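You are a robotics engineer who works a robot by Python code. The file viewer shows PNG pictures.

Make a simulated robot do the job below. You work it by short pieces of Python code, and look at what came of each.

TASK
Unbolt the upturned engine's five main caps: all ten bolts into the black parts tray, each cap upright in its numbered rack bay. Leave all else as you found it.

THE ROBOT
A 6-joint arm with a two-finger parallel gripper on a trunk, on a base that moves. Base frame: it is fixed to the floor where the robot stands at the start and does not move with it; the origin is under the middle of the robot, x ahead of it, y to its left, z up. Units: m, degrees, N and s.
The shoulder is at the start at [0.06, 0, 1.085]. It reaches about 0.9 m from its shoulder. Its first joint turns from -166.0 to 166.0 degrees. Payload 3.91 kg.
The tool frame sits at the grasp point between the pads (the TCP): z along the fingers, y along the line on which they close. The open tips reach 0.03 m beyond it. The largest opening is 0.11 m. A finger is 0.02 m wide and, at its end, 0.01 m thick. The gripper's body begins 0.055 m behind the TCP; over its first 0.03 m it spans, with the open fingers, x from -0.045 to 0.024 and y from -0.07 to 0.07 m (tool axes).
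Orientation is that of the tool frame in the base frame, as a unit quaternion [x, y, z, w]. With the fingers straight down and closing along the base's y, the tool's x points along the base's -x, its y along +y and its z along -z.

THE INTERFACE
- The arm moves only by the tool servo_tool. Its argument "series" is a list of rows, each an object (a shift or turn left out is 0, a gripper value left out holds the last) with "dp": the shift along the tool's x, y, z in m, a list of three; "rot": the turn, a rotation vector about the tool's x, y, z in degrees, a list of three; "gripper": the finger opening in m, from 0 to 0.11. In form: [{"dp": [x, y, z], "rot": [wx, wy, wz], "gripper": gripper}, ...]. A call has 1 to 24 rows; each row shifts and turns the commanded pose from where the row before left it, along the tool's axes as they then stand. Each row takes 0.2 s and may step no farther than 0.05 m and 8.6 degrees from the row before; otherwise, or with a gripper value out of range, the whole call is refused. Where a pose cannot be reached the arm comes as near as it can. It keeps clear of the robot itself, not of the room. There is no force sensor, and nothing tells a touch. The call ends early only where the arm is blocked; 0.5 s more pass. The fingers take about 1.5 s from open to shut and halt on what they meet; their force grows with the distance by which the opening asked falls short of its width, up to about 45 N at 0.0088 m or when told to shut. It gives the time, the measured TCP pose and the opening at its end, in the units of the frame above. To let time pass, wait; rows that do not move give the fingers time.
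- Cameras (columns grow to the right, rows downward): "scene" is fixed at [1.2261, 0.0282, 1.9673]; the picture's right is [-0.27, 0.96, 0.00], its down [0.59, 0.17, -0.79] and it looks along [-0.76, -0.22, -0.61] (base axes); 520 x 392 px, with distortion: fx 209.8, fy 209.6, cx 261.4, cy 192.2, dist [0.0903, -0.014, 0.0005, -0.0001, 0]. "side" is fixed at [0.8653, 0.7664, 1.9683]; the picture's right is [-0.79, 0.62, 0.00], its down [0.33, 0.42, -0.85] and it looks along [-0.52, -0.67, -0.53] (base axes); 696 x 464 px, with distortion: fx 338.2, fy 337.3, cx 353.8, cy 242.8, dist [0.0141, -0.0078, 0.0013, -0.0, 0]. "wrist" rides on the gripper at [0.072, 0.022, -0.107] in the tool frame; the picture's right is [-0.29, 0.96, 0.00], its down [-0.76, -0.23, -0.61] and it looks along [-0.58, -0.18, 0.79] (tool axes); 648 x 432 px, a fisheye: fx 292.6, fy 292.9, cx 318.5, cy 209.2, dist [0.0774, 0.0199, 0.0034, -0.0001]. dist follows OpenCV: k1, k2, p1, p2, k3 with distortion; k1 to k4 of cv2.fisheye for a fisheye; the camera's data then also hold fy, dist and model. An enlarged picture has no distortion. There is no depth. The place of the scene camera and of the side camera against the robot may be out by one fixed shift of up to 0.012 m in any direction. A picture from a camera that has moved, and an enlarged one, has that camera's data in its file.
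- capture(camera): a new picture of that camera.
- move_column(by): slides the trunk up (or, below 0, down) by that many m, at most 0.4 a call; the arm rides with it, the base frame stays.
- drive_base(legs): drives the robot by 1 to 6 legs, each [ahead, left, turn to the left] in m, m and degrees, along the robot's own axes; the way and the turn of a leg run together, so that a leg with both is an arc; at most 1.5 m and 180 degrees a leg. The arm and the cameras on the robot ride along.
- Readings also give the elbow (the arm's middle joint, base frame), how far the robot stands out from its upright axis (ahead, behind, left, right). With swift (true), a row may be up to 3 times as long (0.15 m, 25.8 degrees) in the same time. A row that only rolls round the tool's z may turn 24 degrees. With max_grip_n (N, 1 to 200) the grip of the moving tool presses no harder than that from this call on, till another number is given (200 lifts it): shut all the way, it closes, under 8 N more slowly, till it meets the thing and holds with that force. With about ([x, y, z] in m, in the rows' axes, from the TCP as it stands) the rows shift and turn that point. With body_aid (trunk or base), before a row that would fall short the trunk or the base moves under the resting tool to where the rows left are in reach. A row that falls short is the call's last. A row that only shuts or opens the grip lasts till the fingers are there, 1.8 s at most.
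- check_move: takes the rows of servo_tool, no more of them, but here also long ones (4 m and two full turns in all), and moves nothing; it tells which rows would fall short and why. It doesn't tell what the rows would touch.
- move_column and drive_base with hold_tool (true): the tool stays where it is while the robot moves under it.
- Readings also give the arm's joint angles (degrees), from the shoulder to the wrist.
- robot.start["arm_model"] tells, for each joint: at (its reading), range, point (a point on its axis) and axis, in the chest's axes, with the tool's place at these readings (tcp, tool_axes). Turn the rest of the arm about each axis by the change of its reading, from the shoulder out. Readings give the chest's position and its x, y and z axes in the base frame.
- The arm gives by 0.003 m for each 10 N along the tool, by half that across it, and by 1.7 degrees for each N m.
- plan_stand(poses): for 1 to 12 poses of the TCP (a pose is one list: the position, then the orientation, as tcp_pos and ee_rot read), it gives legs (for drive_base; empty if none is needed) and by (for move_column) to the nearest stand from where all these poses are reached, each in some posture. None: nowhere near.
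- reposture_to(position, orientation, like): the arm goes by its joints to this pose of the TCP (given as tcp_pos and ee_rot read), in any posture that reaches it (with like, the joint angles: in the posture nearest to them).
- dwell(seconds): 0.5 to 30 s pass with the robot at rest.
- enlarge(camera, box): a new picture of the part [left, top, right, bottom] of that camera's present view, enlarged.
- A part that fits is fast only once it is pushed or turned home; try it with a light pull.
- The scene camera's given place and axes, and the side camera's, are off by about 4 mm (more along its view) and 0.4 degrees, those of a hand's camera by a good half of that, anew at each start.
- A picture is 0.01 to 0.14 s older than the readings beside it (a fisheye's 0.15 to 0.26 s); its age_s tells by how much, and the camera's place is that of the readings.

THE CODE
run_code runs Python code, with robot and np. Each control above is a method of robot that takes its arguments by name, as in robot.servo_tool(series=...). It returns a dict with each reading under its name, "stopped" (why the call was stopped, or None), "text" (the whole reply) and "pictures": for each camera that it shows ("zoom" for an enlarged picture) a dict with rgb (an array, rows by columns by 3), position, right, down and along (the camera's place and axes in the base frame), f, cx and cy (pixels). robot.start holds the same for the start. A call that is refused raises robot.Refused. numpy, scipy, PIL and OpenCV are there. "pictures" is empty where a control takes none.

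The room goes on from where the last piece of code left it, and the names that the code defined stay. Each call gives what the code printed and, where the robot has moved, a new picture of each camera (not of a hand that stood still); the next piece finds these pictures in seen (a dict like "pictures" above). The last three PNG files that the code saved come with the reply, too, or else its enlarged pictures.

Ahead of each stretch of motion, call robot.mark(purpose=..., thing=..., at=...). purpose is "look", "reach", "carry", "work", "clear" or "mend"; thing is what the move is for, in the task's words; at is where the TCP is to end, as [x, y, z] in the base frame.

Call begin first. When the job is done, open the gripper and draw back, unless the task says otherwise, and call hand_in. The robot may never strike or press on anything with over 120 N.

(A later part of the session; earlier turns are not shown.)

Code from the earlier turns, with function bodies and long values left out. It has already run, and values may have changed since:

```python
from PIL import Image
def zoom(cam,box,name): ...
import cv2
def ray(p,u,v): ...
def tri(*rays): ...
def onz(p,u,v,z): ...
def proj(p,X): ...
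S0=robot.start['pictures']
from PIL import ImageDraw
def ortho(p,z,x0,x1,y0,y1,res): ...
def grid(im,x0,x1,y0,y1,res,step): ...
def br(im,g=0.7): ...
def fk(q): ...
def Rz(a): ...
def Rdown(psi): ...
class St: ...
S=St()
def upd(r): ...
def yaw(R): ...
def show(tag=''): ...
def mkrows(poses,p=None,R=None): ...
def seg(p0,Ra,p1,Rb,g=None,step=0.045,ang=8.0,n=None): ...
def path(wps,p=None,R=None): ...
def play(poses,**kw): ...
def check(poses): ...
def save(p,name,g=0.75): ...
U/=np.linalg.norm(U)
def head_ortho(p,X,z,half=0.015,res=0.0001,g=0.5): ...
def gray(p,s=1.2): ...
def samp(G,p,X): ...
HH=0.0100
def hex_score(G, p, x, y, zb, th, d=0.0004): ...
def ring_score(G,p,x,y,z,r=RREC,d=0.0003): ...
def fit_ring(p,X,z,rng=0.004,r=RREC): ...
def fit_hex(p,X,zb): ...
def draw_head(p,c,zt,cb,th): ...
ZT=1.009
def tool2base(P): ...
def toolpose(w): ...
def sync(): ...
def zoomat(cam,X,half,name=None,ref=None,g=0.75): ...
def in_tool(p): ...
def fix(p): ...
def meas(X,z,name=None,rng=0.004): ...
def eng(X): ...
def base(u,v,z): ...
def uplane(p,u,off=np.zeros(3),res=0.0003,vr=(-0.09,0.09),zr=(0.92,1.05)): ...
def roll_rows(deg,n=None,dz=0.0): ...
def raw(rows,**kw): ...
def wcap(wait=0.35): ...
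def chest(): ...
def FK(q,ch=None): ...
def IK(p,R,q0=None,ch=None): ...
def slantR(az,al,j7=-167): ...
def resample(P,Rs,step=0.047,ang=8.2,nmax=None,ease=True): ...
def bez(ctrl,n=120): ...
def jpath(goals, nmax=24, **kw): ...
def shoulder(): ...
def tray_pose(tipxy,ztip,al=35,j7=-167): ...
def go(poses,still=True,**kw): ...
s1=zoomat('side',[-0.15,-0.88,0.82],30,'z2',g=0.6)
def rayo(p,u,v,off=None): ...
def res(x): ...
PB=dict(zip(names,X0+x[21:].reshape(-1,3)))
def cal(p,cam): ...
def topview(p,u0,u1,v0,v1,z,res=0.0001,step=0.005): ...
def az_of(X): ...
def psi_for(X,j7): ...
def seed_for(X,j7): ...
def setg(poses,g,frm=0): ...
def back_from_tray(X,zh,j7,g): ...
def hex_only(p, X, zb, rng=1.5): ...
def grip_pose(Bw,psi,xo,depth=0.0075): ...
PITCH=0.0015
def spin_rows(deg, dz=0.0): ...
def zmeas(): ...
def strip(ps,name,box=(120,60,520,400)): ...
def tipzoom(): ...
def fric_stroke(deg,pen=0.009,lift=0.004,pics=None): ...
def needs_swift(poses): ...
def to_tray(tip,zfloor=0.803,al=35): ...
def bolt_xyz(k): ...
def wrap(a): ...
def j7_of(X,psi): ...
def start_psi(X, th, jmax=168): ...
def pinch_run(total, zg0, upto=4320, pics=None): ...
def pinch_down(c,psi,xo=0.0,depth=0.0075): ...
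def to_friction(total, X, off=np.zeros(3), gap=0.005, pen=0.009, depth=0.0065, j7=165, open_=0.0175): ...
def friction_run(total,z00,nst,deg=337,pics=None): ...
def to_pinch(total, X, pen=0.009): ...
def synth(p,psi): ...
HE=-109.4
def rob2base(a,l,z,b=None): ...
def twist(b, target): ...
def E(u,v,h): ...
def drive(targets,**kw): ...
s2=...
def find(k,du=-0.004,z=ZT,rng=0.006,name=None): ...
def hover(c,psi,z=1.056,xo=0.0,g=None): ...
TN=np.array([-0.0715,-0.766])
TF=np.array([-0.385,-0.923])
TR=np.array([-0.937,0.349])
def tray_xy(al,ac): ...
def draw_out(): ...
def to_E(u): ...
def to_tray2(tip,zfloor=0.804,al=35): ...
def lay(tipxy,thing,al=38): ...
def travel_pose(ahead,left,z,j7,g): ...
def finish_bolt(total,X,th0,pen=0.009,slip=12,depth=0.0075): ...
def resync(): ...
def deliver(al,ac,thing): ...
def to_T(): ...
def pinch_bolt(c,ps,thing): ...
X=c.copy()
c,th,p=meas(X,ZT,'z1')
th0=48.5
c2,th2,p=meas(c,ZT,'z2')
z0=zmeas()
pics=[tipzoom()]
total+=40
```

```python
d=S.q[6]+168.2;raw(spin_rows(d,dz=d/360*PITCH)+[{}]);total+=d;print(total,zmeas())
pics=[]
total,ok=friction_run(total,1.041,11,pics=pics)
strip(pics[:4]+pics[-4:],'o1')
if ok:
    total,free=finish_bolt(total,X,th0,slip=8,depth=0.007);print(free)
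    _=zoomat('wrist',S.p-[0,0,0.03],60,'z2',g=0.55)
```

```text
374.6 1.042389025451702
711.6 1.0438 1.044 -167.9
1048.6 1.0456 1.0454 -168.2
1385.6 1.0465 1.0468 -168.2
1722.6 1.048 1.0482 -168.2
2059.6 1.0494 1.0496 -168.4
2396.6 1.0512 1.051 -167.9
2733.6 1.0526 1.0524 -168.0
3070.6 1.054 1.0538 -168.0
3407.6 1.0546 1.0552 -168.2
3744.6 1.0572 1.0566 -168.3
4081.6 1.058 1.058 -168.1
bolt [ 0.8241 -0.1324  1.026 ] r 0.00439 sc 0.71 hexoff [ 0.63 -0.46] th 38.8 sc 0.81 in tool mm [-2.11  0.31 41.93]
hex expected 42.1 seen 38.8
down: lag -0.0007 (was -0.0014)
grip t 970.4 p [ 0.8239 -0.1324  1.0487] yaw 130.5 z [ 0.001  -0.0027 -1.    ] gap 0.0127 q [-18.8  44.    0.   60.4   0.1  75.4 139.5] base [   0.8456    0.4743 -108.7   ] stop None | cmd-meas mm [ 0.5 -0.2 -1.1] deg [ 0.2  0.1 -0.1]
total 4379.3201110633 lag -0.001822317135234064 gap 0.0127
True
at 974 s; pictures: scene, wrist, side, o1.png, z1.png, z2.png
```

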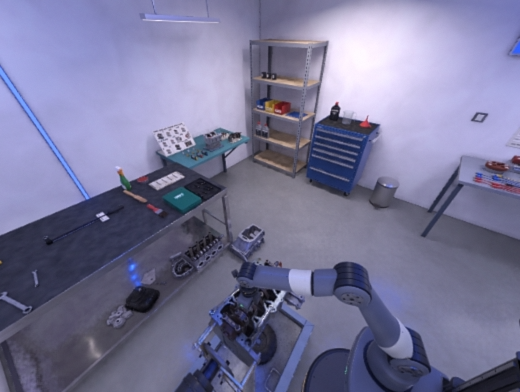

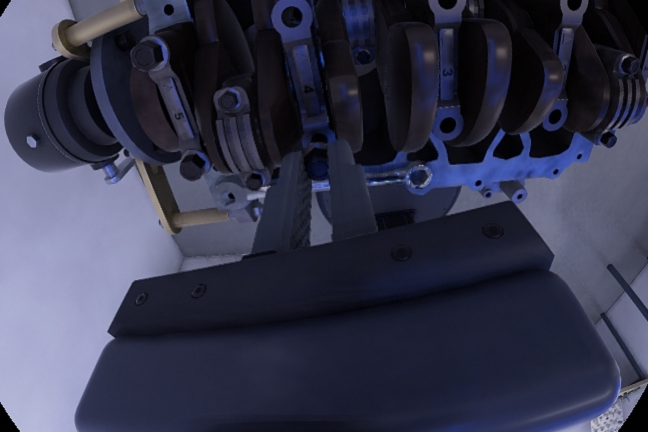

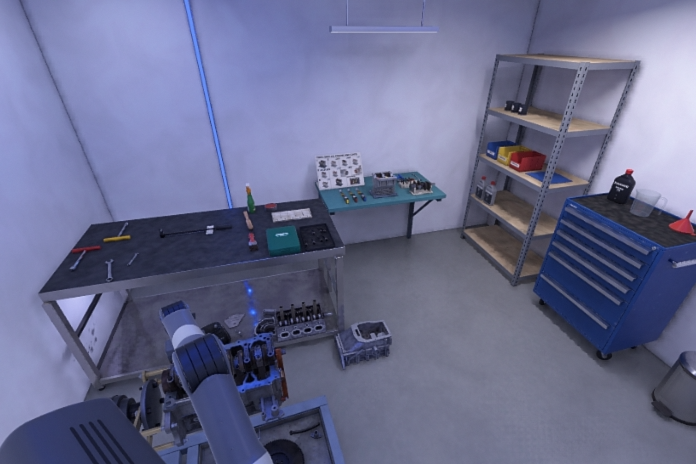

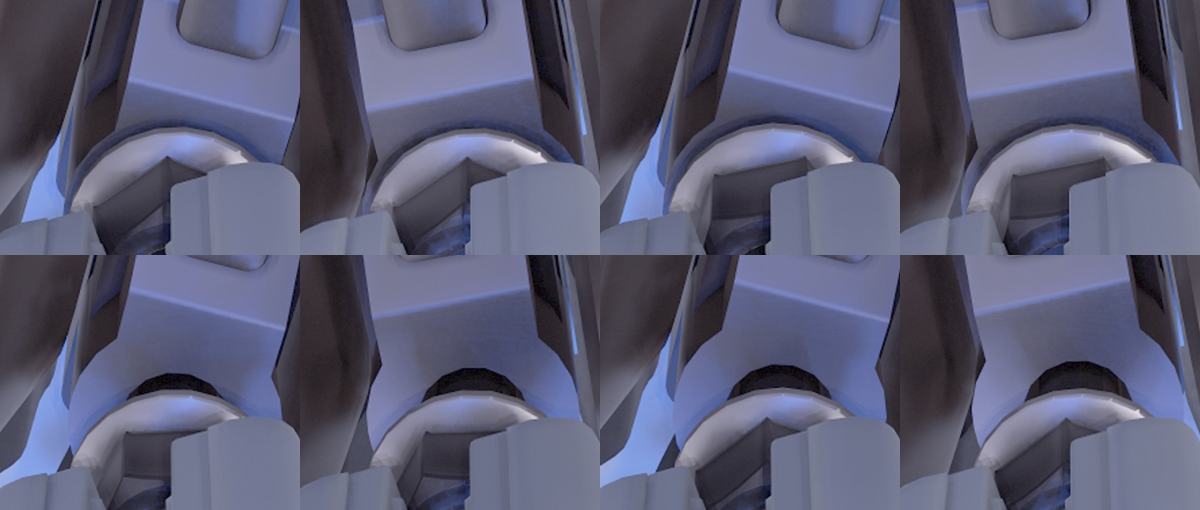

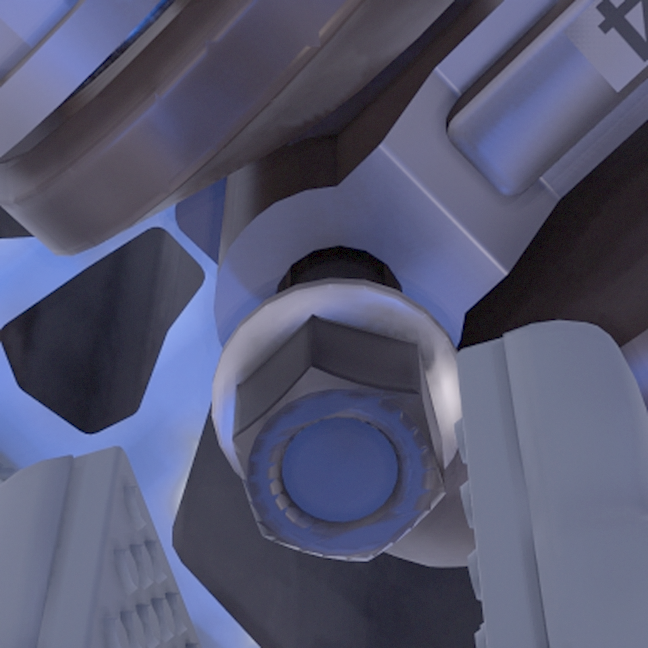

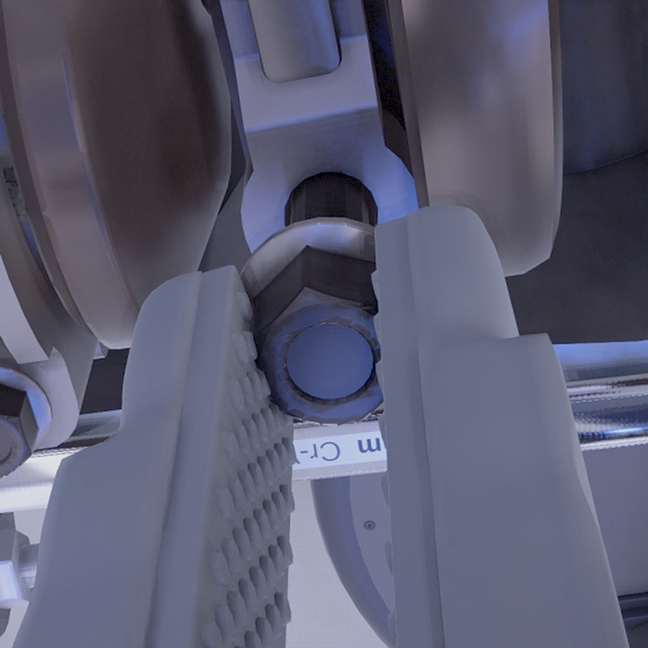

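```python
def trayview(name='o1'):
    p=cal(zoomat('side',[-0.13,-0.9,0.81],20),'side');q=cal(zoomat('scene',[-0.14,-0.9,0.81],18),'scene');ims=[]
    for pp in (p,q):
        res=0.0006;ac=np.arange(-0.14,0.13,res);al=np.arange(0.32,-0.03,-res);AC,AL=np.meshgrid(ac,al)
        XY=TN+AL.reshape(-1,1)*TF+AC.reshape(-1,1)*TR;uv=proj(pp,np.c_[XY,np.full(len(XY),0.81)]).astype(np.float32)
        I=Image.fromarray(br(cv2.remap(pp['rgb'],uv[:,0].reshape(AC.shape),uv[:,1].reshape(AC.shape),cv2.INTER_CUBIC),0.5));D=ImageDraw.Draw(I)
        for x in np.arange(-0.1,0.11,0.02):
            D.text(((x+0.14)/res-8,0),'%d'%round(x*1e3))
            for y in np.arange(0,0.31,0.05): D.ellipse([(x+0.14)/res-1,(0.32-y)/res-1,(x+0.14)/res+1,(0.32-y)/res+1],fill=(255,255,0))
        ims.append(np.array(I))
    Image.fromarray(np.hstack(ims)).save(name+'.png')
trayview()
print(tri(ray(cal(s2,'scene'),209,292),ray(cal(s1,'side'),187,318)))
```

```text
Traceback (most recent call last):
  File "code98", line 13, in <module>
    print(tri(ray(cal(s2,'scene'),209,292),ray(cal(s1,'side'),187,318)))
                  ~~~^^^^^^^^^^^^
  File "code39", line 29, in cal
    q=dict(p);rv,t=CAL[cam];R=Rot.from_rotvec(rv);q['position']=p['position']+t
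TypeError: 'numpy.float64' object is not iterable
at 974 s; pictures: o1.png
```

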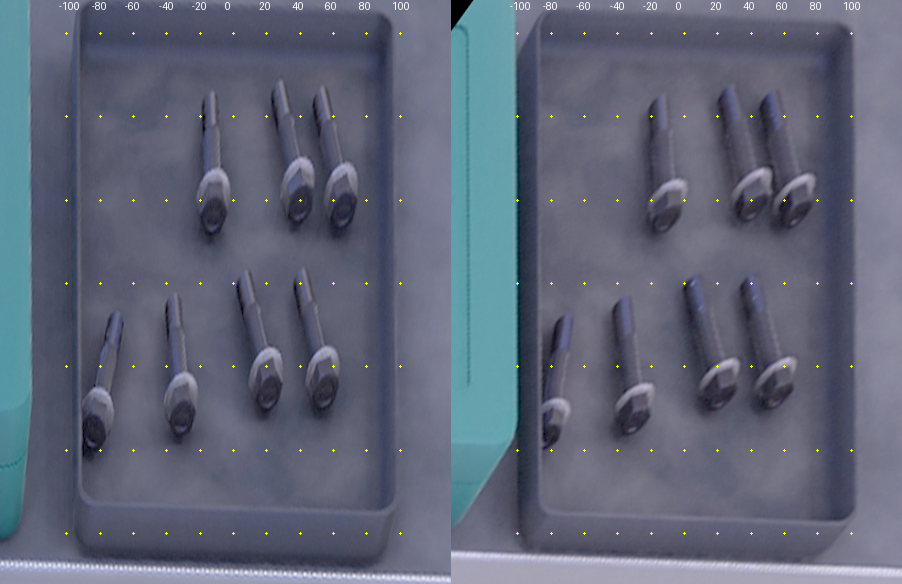

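```python
deliver(0.252,-0.048,'cap 4 bolt')
```

```text
out t 975.1 p [ 0.8238 -0.1304  1.1506] yaw 77.7 z [ 0.0006  0.0056 -1.    ] gap 0.0127 q [ -18.8   40.3    0.    48.9    0.1   91.  -167.9] base [   0.8456    0.4743 -108.7   ] stop None | cmd-meas mm [ 0.6 -2.2 -1.7] deg [-0.3  0.   0.1]
drove 7.6 s [[0.0, -0.457, -0.7], [0.202, -0.203, 0.0], [0.59, -0.0, 0.0]] at [  -0.0572   -0.0595 -109.8   ] eng [-0.6172 -0.1882] miss [-0.0162 -0.003  -0.4   ] None
 t 982.7 p [-0.0843 -0.6653  1.1498] yaw 76.8 z [-0.0009  0.0065 -1.    ] gap 0.0127 q [ -18.8   40.4    0.    48.8    0.1   91.  -167.8] base [  -0.0572   -0.0595 -109.8   ] stop None | cmd-meas mm [-0.8 -0.1 -0.9] deg [-0.2 -0.   0.1]
[ -16.7434   81.1003    0.       29.5086    0.0484   17.3432 -167.0077]
 t 985.4 p [-0.1198 -0.9364  0.8727] yaw 73.9 z [-0.0402 -0.7845 -0.6189] gap 0.0127 q [ -16.7   83.7    0.    28.4    0.9   16.  -167.9] base [  -0.0572   -0.0594 -109.8   ] stop None | cmd-meas mm [ 0.4 -0.3  0.4] deg [-0.2  0.1 -0. ]
tip [-0.1238 -1.0148  0.8108]
at 987 s; pictures: scene, wrist, side, z1.png, z2.png, z3.png
```

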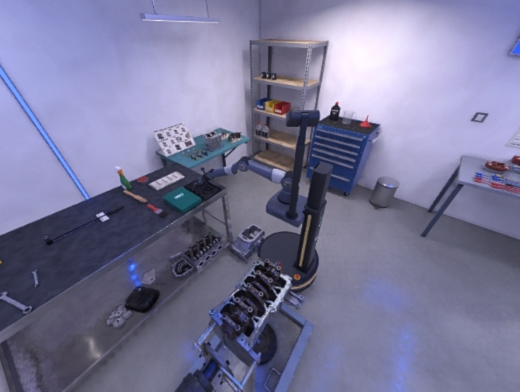

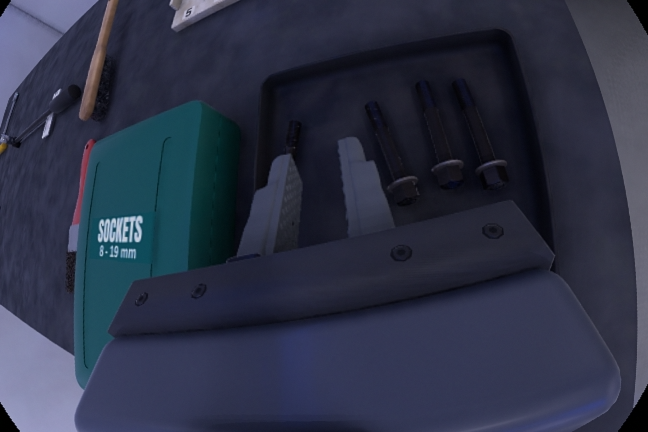

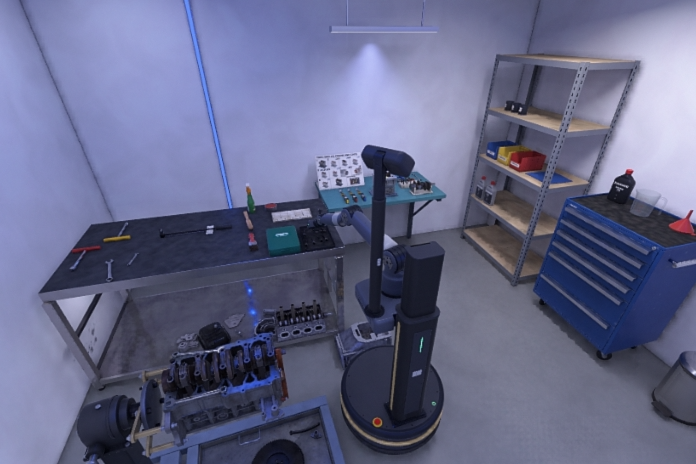

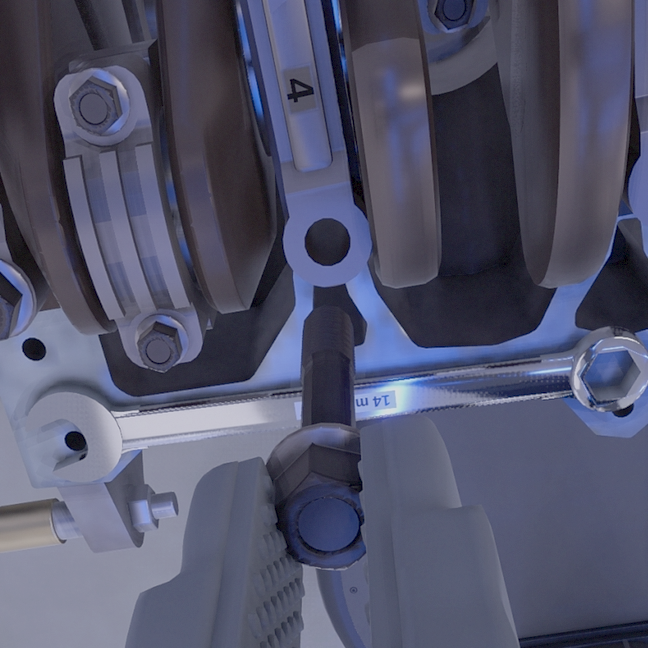

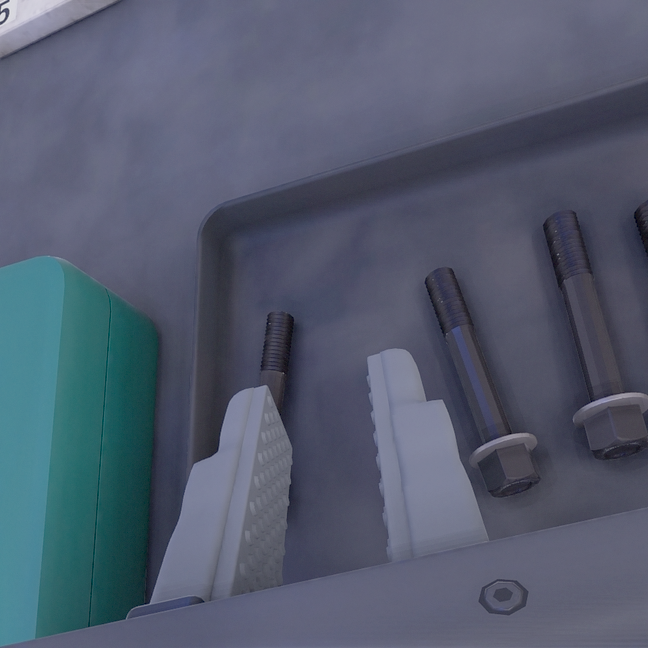

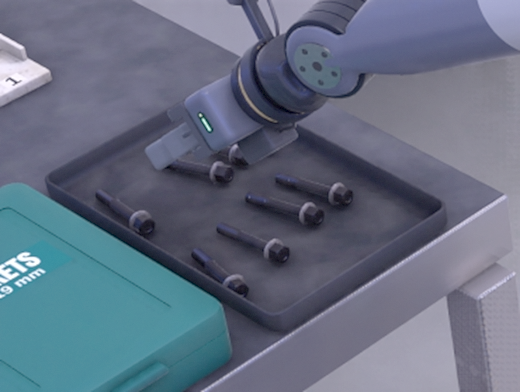

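```python
X=bolt_xyz('5a')-0.005*U
robot.mark(purpose='reach',thing='cap 5 bolt',at=[float(X[0]),float(X[1]),1.032])
p5=cal(zoomat('scene',bolt_xyz('5a'),15,ref=cal(S0['scene'],'scene')),'scene');cb,th5,s_=fit_hex(p5,PB['5a'],ZT-HH);print(th5,s_)
azE=HE+np.degrees(np.arctan2(0.18,0.572));ps=azE-165;ps+=(th5-90-ps)%60;print(ps,azE-ps)
go(travel_pose(0.632,0.18,1.10,azE-ps,0.022),still=False);show()
to_E(0.14);show();print(eng(S.p))
c,th=find('5a',du=-0.005,name='z1');X=c.copy()
ps=start_psi(X,th+0.5);print(ps,j7_of(X,ps))
hover(c,ps);show()
c,th,p=meas(X,ZT,'z2')
```

```text
29.38247051478921 0.6819078278343603
-240.6175294852108 148.68555273648852
18 cam min z 1.013 tip z [np.float64(0.878), np.float64(0.924), np.float64(0.956), np.float64(0.976)]
 t 990.8 p [-0.1021 -0.7151  1.1046] yaw 118.6 z [ 0.0007 -0.0027 -1.    ] gap 0.0225 q [-17.1  50.4   0.   39.8   0.   89.6 148.7] base [  -0.0572   -0.0594 -109.8   ] stop None | cmd-meas mm [ 0.2  0.1 -4.6] deg [0.2 0.  0.3]
drove 7.8 s [[-0.598, 0.012, 0.4], [-0.202, 0.203, 0.0], [0.014, 0.54, 0.0]] at [   0.9158    0.4274 -110.6   ] eng [0.1387 0.5944] miss [-0.0025 -0.003  -1.2   ] None
 t 998.6 p [ 0.8641 -0.2263  1.1025] yaw 118.3 z [ 0.0013 -0.0003 -1.    ] gap 0.0225 q [-17.1  50.5   0.   39.7   0.   89.8 148.5] base [   0.9158    0.4274 -110.6   ] stop None | cmd-meas mm [ 0.5  0.7 -2.5] deg [ 0.   0.1 -0. ]
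[ 0.3071 -0.0394  1.1025]
5a [ 0.3185 -0.0381  1.009 ] r 0.0044 sc 0.79 th 30.1 0.79 hexoff [-0.2 -0.2]
-239.4022114987397 147.26007912350457
 t 999.5 p [ 0.8775 -0.2283  1.0575] yaw 120.3 z [-0.0015  0.0055 -1.    ] gap 0.0225 q [-18.3  52.4   0.   43.9  -0.1  83.9 147.7] base [   0.9157    0.4274 -110.6   ] stop None | cmd-meas mm [-1.8  0.1 -1.5] deg [-0.3 -0.1  0.3]
bolt [ 0.8789 -0.2288  1.009 ] r 0.00432 sc 0.73 hexoff [-0.21 -0.09] th 30.7 sc 0.78 in tool mm [ 1.25 -0.28 50.63]
at 999 s; pictures: scene, wrist, side, z1.png, z2.png
```

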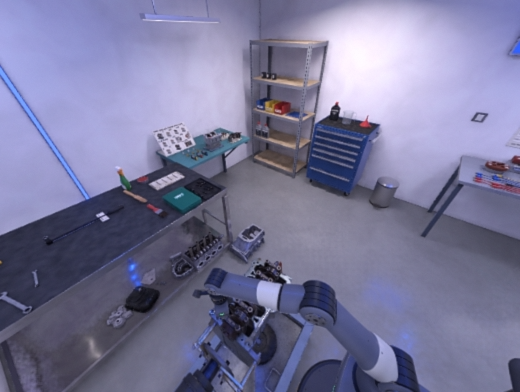

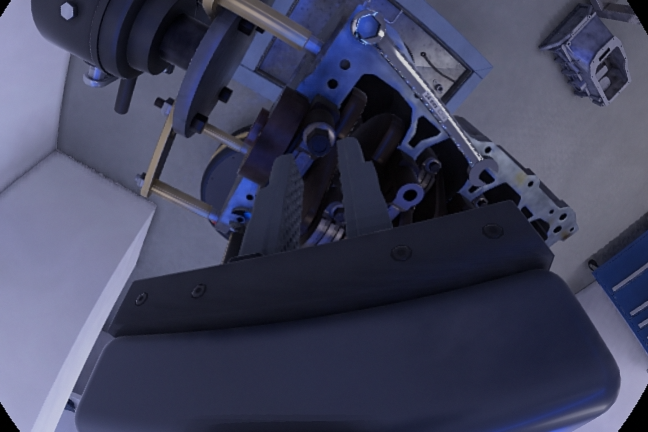

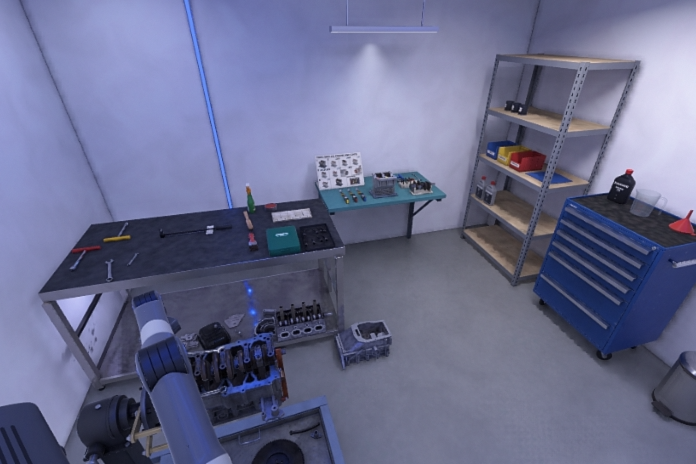

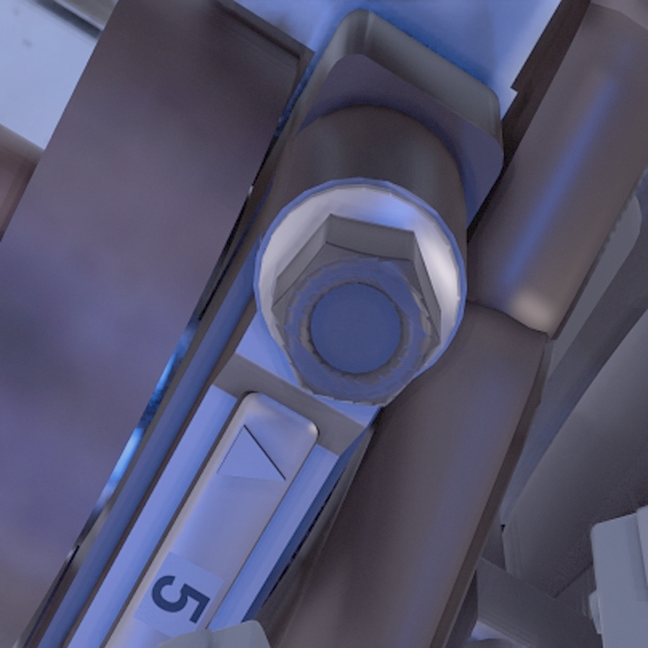

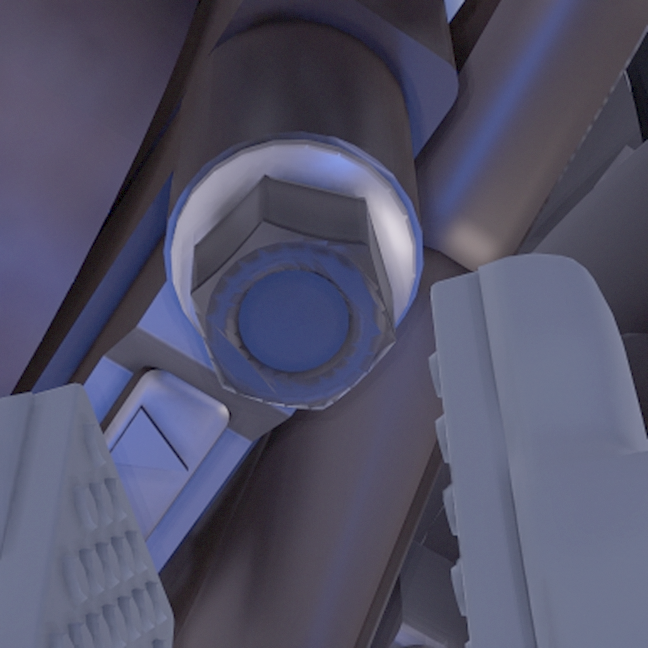

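```python
_meas=meas
def meas(X,z,name=None,rng=0.004):
    za=S.r['tcp_pos'][2];wcap(0);dz=(S.p[2]-za)/2
    return _meas(X,z+dz,name,rng)
c,th,p=meas(X,ZT)
total,free=pinch_bolt(c,ps,'cap 5 bolt');print(total,free)
_=zoomat('wrist',S.p-[0,0,0.03],60,'z2',g=0.55)
```

```text
bolt [ 0.8791 -0.2295  1.0101] r 0.00424 sc 0.75 hexoff [-0.35  0.15] th 30.7 sc 0.78 in tool mm [ 1.93 -0.14 49.56]
down: lag -0.0032 (was -0.0036)
Traceback (most recent call last):
  File "code101", line 6, in <module>
    total,free=pinch_bolt(c,ps,'cap 5 bolt');print(total,free)
               ~~~~~~~~~~^^^^^^^^^^^^^^^^^^^
  File "code91", line 2, in pinch_bolt
    ok=pinch_down(c,ps);assert ok
                               ^^
AssertionError
at 1001 s; pictures: scene, wrist, side, 976_zoom.png
```

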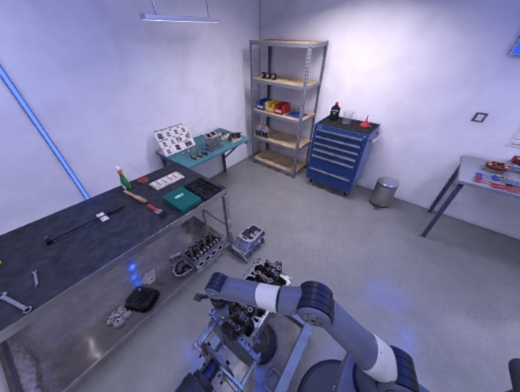

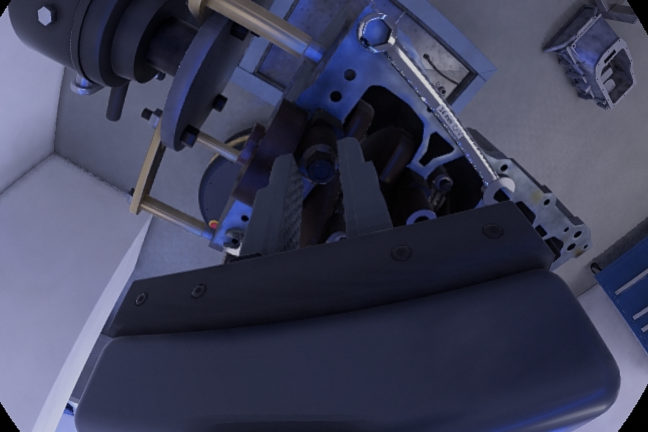

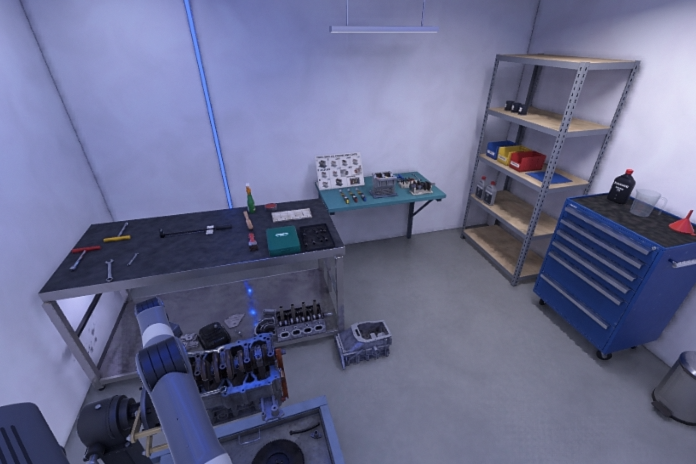

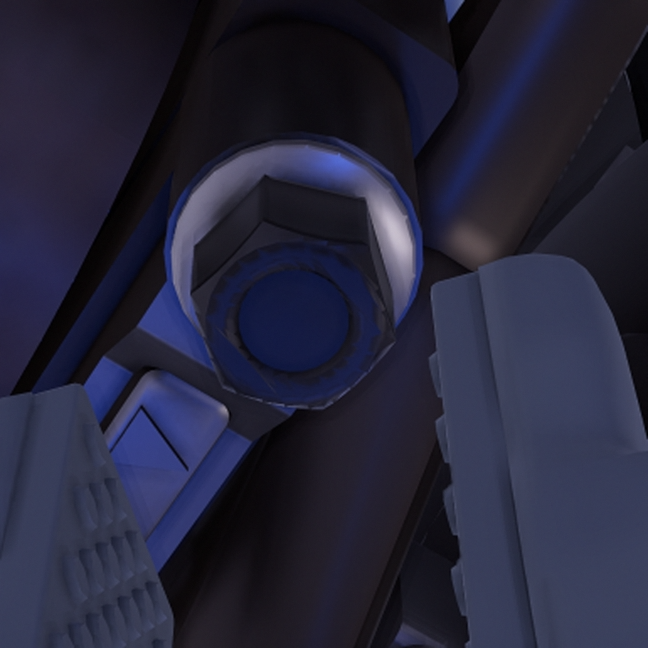

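```python
S.cp[2]+=0.0029
c2,th2,p=meas(c,ZT,'z1');show()
t=S.R.T@(c2-S.p);assert np.hypot(t[0],t[1])<0.003 and 0.0205<t[2]<0.025
robot.mark(purpose='work',thing='cap 5 bolt',at=[float(x) for x in S.cp])
raw([{'dp':[float(0.6*t[0]),float(0.6*t[1]),0],'gripper':0.0},{'gripper':0.0}]);show();zg0=S.cp[2]
raw(roll_rows(30,n=3));show()
assert S.gap<0.0136
deg=S.q[6]+167;raw(roll_rows(deg,dz=(deg+30)/360*PITCH));total=30+deg;show(total)
total,free=pinch_run(total,zg0);print(total,free)
_=zoomat('wrist',S.p-[0,0,0.03],60,'z2',g=0.55)
```

```text
bolt [ 0.8766 -0.2277  1.0084] r 0.00436 sc 0.85 hexoff [ 0.49 -0.16] th 29.3 sc 0.54 in tool mm [-0.95 -0.03 23.12]
 t 1000.6 p [ 0.8771 -0.2286  1.0315] yaw 120.3 z [-0.0014  0.0036 -1.    ] gap 0.0225 q [-18.4  53.7   0.   46.1  -0.1  80.4 147.8] base [   0.9157    0.4274 -110.6   ] stop None | cmd-meas mm [-0.3 -1.2  0.3] deg [-0.2 -0.1  0.3]
 t 1001.3 p [ 0.8768 -0.2288  1.0326] yaw 120.7 z [ 0. -0. -1.] gap 0.0128 q [-18.3  53.5   0.   46.4   0.   80.  147.3] base [   0.9157    0.4274 -110.6   ] stop None | cmd-meas mm [-0.2 -0.5 -0.8] deg [ 0.   0.  -0.1]
 t 1002.3 p [ 0.8774 -0.2282  1.0327] yaw 150.6 z [-0.0014  0.0024 -1.    ] gap 0.0128 q [-18.3  53.6   0.   46.3   0.1  80.1 117.5] base [   0.9157    0.4274 -110.6   ] stop None | cmd-meas mm [-0.8 -1.1 -0.9] deg [-0.1 -0.1  0. ]
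314.5 t 1005.0 p [ 0.8759 -0.2294  1.0331] yaw 75.2 z [-0.0044 -0.0009 -1.    ] gap 0.0128 q [ -18.3   53.6    0.    46.1   -0.3   80.3 -167.1] base [   0.9157    0.4274 -110.6   ] stop None | cmd-meas mm [0.7 0.1 0.1] deg [ 0.  -0.3 -0.1]
614.5 g0 0.0128 gap 0.0128 lag 0.0004 j7 -167.1
914.5 g0 0.0128 gap 0.0128 lag 0.0010 j7 -167.0
1214.5 g0 0.0128 gap 0.0128 lag -0.0003 j7 -167.0
1514.5 g0 0.0128 gap 0.0128 lag 0.0011 j7 -167.2
1814.5 g0 0.0128 gap 0.0128 lag 0.0002 j7 -167.1
2114.5 g0 0.0128 gap 0.0128 lag -0.0010 j7 -167.3
2414.5 g0 0.0128 gap 0.0128 lag -0.0002 j7 -167.1
2714.5 g0 0.0128 gap 0.0128 lag 0.0002 j7 -167.2
3014.5 g0 0.0128 gap 0.0128 lag -0.0017 j7 -166.9
3314.5 g0 0.0128 gap 0.0128 lag -0.0005 j7 -167.1
3614.5 g0 0.0128 gap 0.0128 lag 0.0013 j7 -167.0
3914.5 g0 0.0128 gap 0.0128 lag -0.0003 j7 -167.3
4214.5 g0 0.0128 gap 0.0128 lag 0.0001 j7 -166.9
4394.5 g0 0.0128 gap 0.0128 lag -0.0003 j7 -167.2
4394.5 True
at 1103 s; pictures: scene, wrist, side, z1.png, z2.png
```

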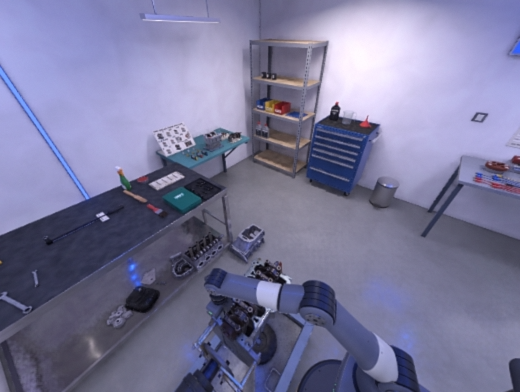

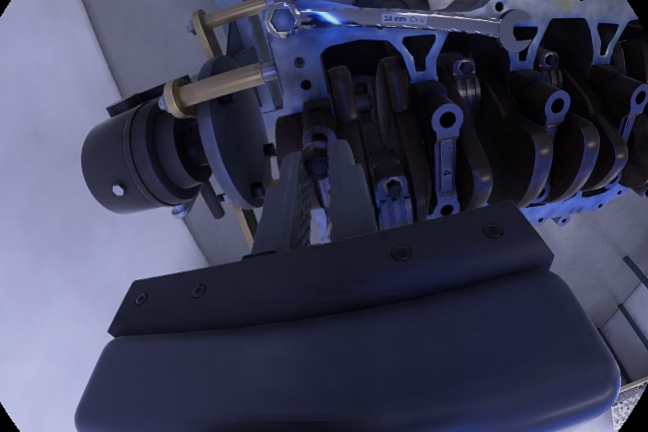

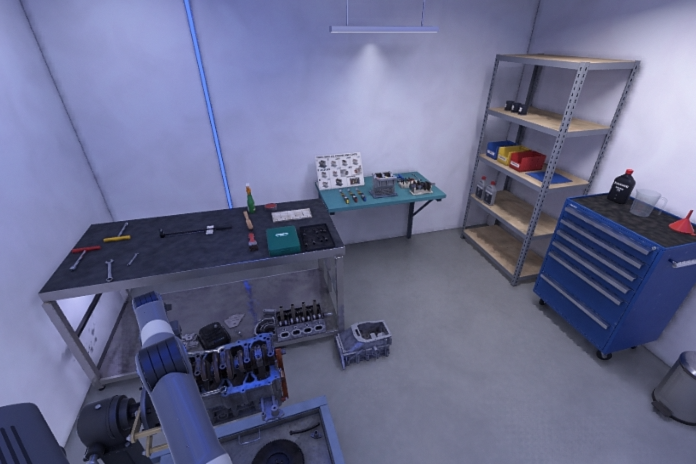

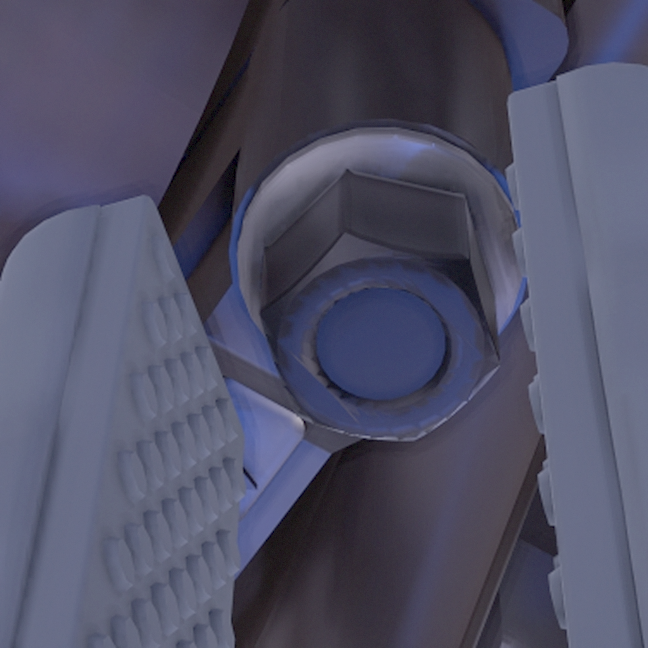

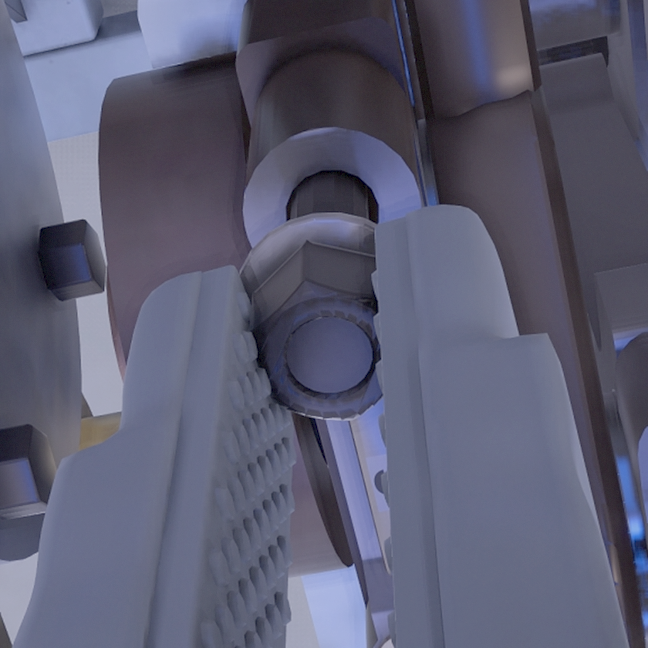

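```python
deliver(0.252,-0.046,'cap 5 bolt')
```

```text
out t 1104.2 p [ 0.8763 -0.2291  1.1513] yaw 74.9 z [ 0.  0. -1.] gap 0.0128 q [ -18.3   51.     0.    30.5    0.1   98.5 -166.9] base [   0.9157    0.4274 -110.6   ] stop None | cmd-meas mm [ 0.3 -0.2 -1.1] deg [0.  0.  0.2]
drove 7.7 s [[-0.012, -0.539, 1.2], [0.202, -0.203, 0.0], [0.59, -0.0, 0.0]] at [  -0.0351   -0.0583 -108.5   ] eng [-0.5968 -0.1797] miss [ 0.0059 -0.0018  0.9   ] None
 t 1111.9 p [-0.0542 -0.7176  1.1509] yaw 76.7 z [-0.0008 -0.     -1.    ] gap 0.0128 q [ -18.3   51.     0.    30.5    0.1   98.5 -166.9] base [  -0.0351   -0.0583 -108.5   ] stop None | cmd-meas mm [-0.7  0.2 -0.8] deg [ 0.  -0.1 -0.1]
[ -13.9268   81.7926    0.       28.062     0.0521   18.1077 -167.0059]
 t 1114.5 p [-0.1196 -0.9362  0.874 ] yaw 72.7 z [-0.0613 -0.7845 -0.6171] gap 0.0128 q [ -13.9   84.3    0.    26.9    0.3   16.8 -167.5] base [  -0.0351   -0.0582 -108.5   ] stop None | cmd-meas mm [ 0.6  0.1 -0.9] deg [-0.1 -0.1 -0.3]
tip [-0.1257 -1.0146  0.8123]
at 1115 s; pictures: scene, wrist, side, z1.png, z2.png, z3.png
```

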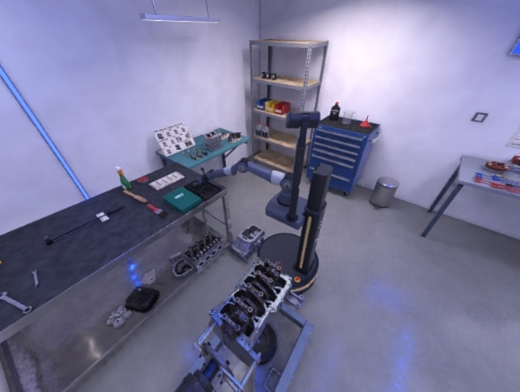

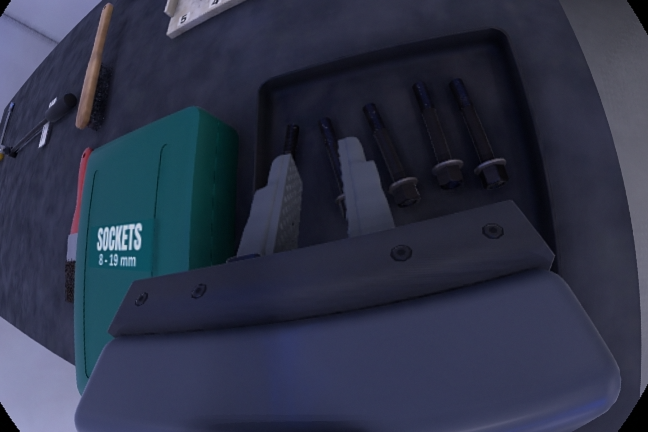

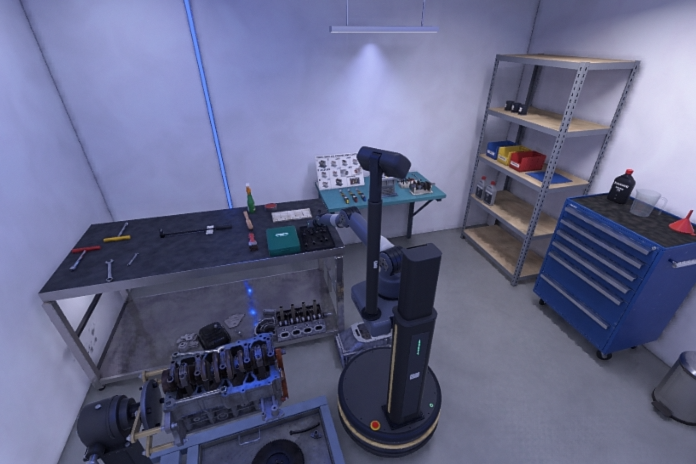

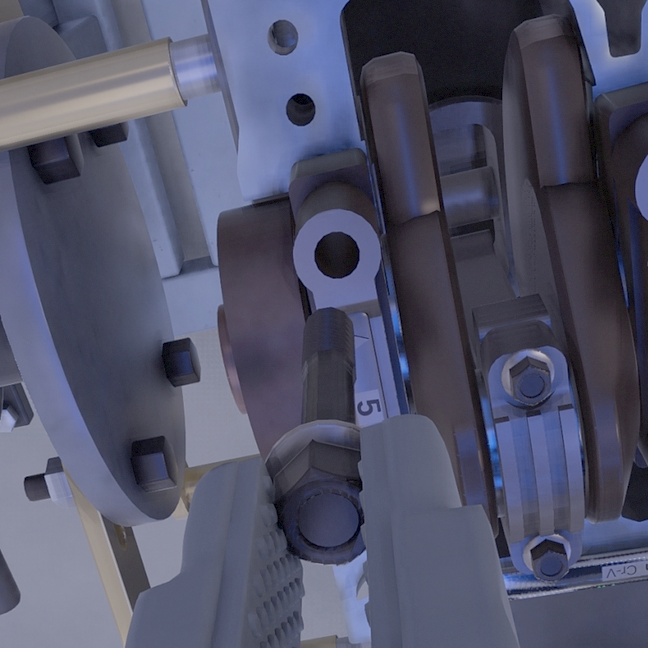

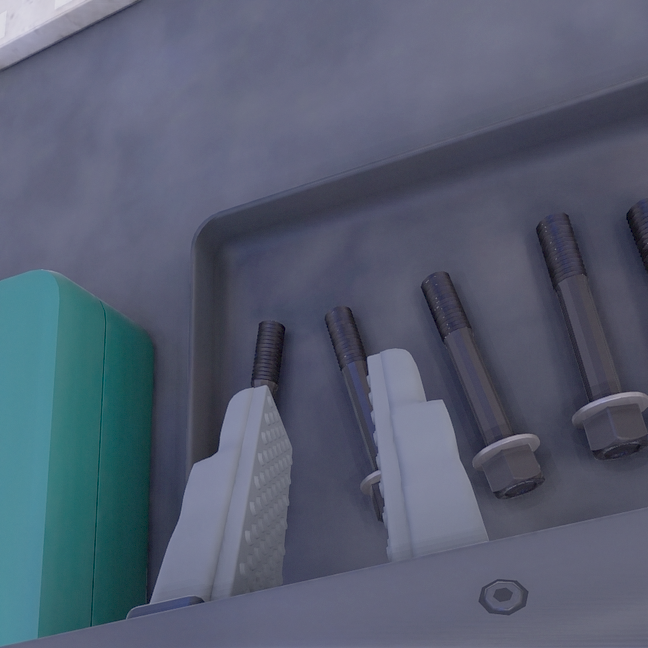

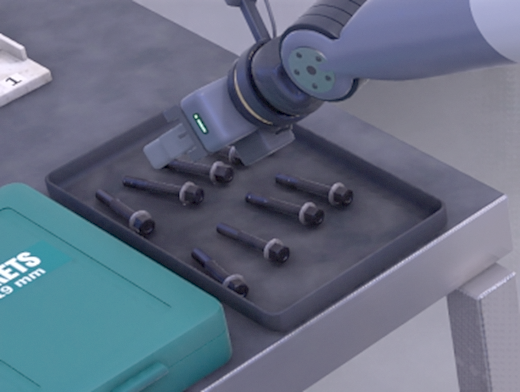

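```python
X=bolt_xyz('5b')-0.004*U
robot.mark(purpose='reach',thing='cap 5 bolt',at=[float(X[0]),float(X[1]),1.033])
p5=cal(zoomat('scene',bolt_xyz('5b'),15,ref=cal(S0['scene'],'scene')),'scene');cb,th5,s_=fit_hex(p5,PB['5b'],ZT-HH)
phi_h=(th5-70.6+30)%60-30;phi=float(np.clip(phi_h,-6,6));print(th5,s_,phi_h,phi)
psg=160.6+phi
go(travel_pose(0.558,0.18,1.10,wrap(-89.5-psg),0.0205),still=False);show()
to_E(0.14);show();print(eng(S.p))
c,th=find('5b');X=c.copy();th0=th
hover(c,psg,z=1.053,xo=-0.001);show()
c,th,p=meas(X,ZT,'z1');th0=(th0+th)/2
ok=pinch_down(c,psg,-0.001,0.007);show(ok)
c2,th2,p=meas(c,ZT,'z2')
```

```text
7.819063326894437 0.6862507255017858 -2.7809366731055576 -2.7809366731055576
16 cam min z 1.014 tip z [np.float64(0.878), np.float64(0.924), np.float64(0.961), np.float64(0.983)]
 t 1118.9 p [-0.0426 -0.6447  1.1002] yaw 158.6 z [ 0.0004  0.002  -1.    ] gap 0.0206 q [-19.7  38.1   0.   61.    0.   80.8 112.5] base [  -0.0351   -0.0582 -108.5   ] stop None | cmd-meas mm [ 1.1  0.2 -0.2] deg [-0.1  0.  -0. ]
drove 7.6 s [[-0.59, -0.001, -0.9], [-0.202, 0.203, 0.0], [0.014, 0.54, 0.0]] at [   0.9175    0.4282 -109.6   ] eng [0.14   0.5957] miss [-0.0008 -0.0022 -0.2   ] None
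 t 1126.5 p [ 0.8974 -0.1594  1.1005] yaw 157.4 z [ 0.0004  0.001  -1.    ] gap 0.0206 q [-19.6  38.    0.   61.2   0.   80.8 112.4] base [   0.9175    0.4282 -109.6   ] stop None | cmd-meas mm [-0.3 -0.2 -0.5] deg [-0.   0.   0.1]
[0.3163 0.0348 1.1005]
5b [0.3195 0.0366 1.009 ] r 0.0043 sc 0.78 th 9.8 0.85 hexoff [-0.2  0. ]
 t 1127.5 p [ 0.9002 -0.1602  1.0521] yaw 157.5 z [-0.0016  0.0024 -1.    ] gap 0.0206 q [-20.1  40.3   0.   66.    0.   73.7 112.9] base [   0.9174    0.4282 -109.6   ] stop None | cmd-meas mm [1.4 0.9 0.9] deg [-0.1 -0.1  0.3]
bolt [ 0.9018 -0.1599  1.0094] r 0.00426 sc 0.80 hexoff [-0.42  0.16] th 10.3 sc 0.77 in tool mm [ 1.29  0.64 43.53]
down: lag -0.0008 (was 0.0000)
True t 1128.6 p [ 0.9021 -0.1611  1.0323] yaw 158.1 z [-0.0002  0.0021 -1.    ] gap 0.0206 q [-20.4  41.9   0.   67.   -0.1  71.3 112.7] base [   0.9174    0.4282 -109.6   ] stop None | cmd-meas mm [1.4 0.4 0.2] deg [-0.1 -0.  -0.3]
bolt [ 0.9008 -0.1609  1.008 ] r 0.00424 sc 0.79 hexoff [0.47 0.71] th 10.1 sc 0.70 in tool mm [-1.29  0.29 24.28]
at 1129 s; pictures: scene, wrist, side, z1.png, z2.png
```

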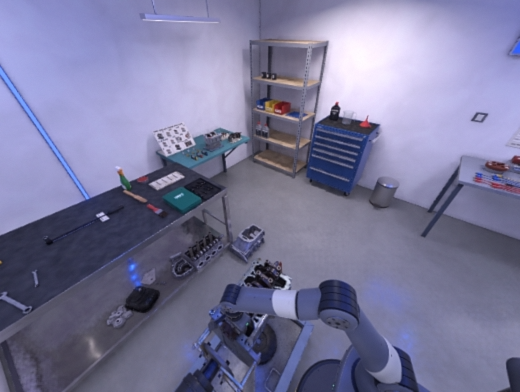

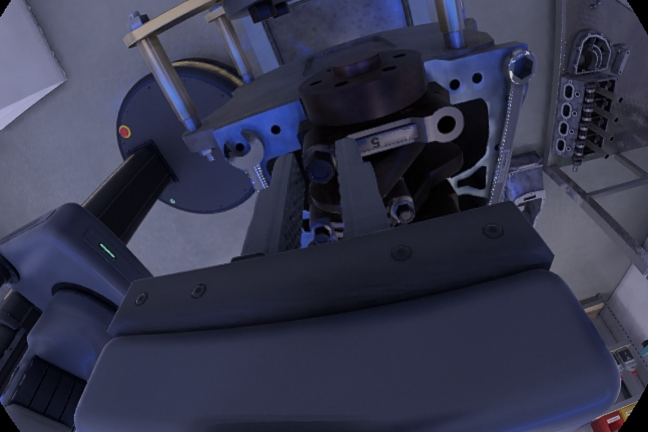

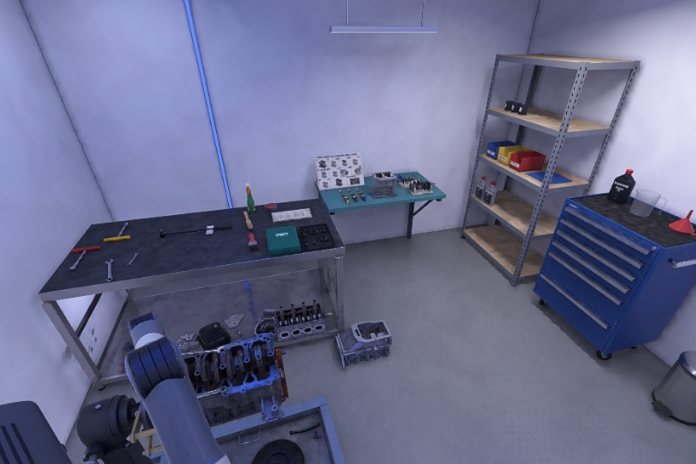

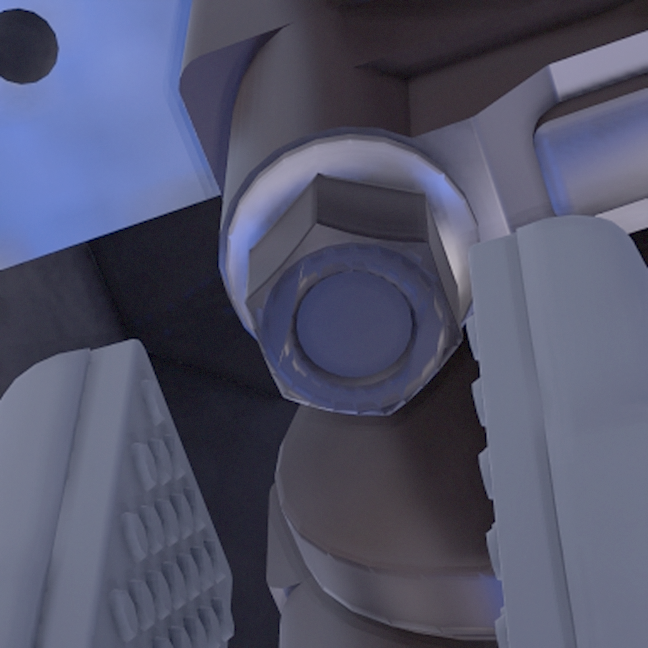

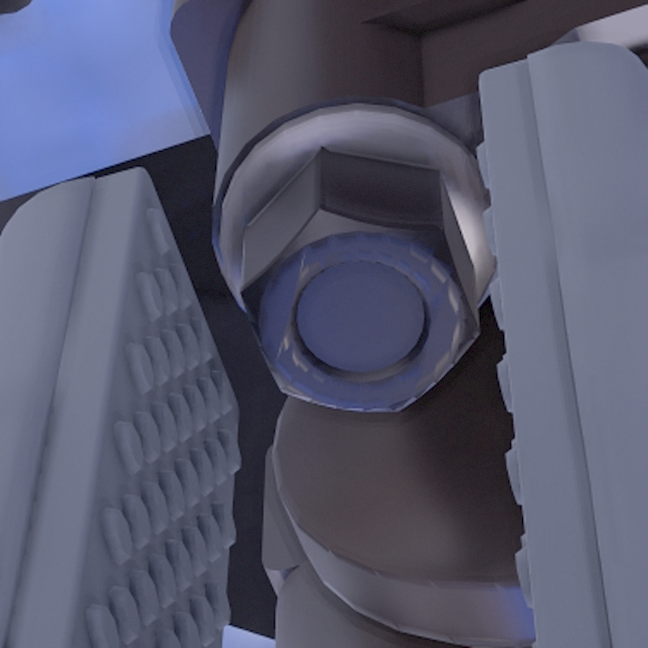

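```python
robot.mark(purpose='work',thing='cap 5 bolt',at=[float(x) for x in S.cp])
raw([{'gripper':0.0}]);show()
go([(*grip_pose(S.Bw,psg+a_,-0.001,0.007),None) for a_ in (7,15,23,30)],still=False);show()
total=(psg+30+90-th0)%60;print(total)
assert S.gap<0.0134
zc=to_friction(total,X,off=np.r_[(S.Bw-S.cp)[:2],0],gap=0.005,depth=0.0072,j7=168,open_=0.017);show();z0=zmeas();print(z0)
pics=[tipzoom()]
raw(spin_rows(40,dz=0.0002)+[{}]);pics.append(tipzoom());show();total+=40;print(zmeas())
strip(pics,'o1')
```

```text
t 1129.2 p [ 0.9036 -0.161   1.0346] yaw 158.0 z [-0.0012  0.0043 -1.    ] gap 0.0126 q [-20.3  41.9   0.   66.8   0.   71.5 112.6] base [   0.9174    0.4282 -109.6   ] stop None | cmd-meas mm [-0.1  0.2 -2.1] deg [-0.2 -0.1 -0.2]
 t 1130.4 p [ 0.9045 -0.1605  1.0339] yaw -171.9 z [-0.0001  0.002  -1.    ] gap 0.0125 q [-20.3  41.8   0.   67.1   0.   71.2  82.5] base [   0.9174    0.4282 -109.6   ] stop None | cmd-meas mm [-0.9  0.2 -1.4] deg [-0.1 -0.  -0.3]
27.772911914220003
 t 1132.6 p [ 0.9034 -0.1589  1.0414] yaw 102.3 z [-0.0041 -0.0019 -1.    ] gap 0.0057 q [-20.4  41.3   0.   66.7  -0.2  71.8 168.4] base [   0.9174    0.4283 -109.6   ] stop None | cmd-meas mm [-0.8 -1.5 -9.1] deg [ 0.1 -0.2  0.1]
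1.0411520893910924
 t 1133.6 p [ 0.9022 -0.1587  1.0402] yaw 142.3 z [-0.0025 -0.0012 -1.    ] gap 0.0050 q [-20.3  41.2   0.   66.8  -0.1  71.9 128.4] base [   0.9174    0.4283 -109.6   ] stop None | cmd-meas mm [ 0.4 -1.7 -7.7] deg [ 0.1 -0.1  0.2]
1.0410377617627709
at 1134 s; pictures: scene, wrist, side, o1.png
```

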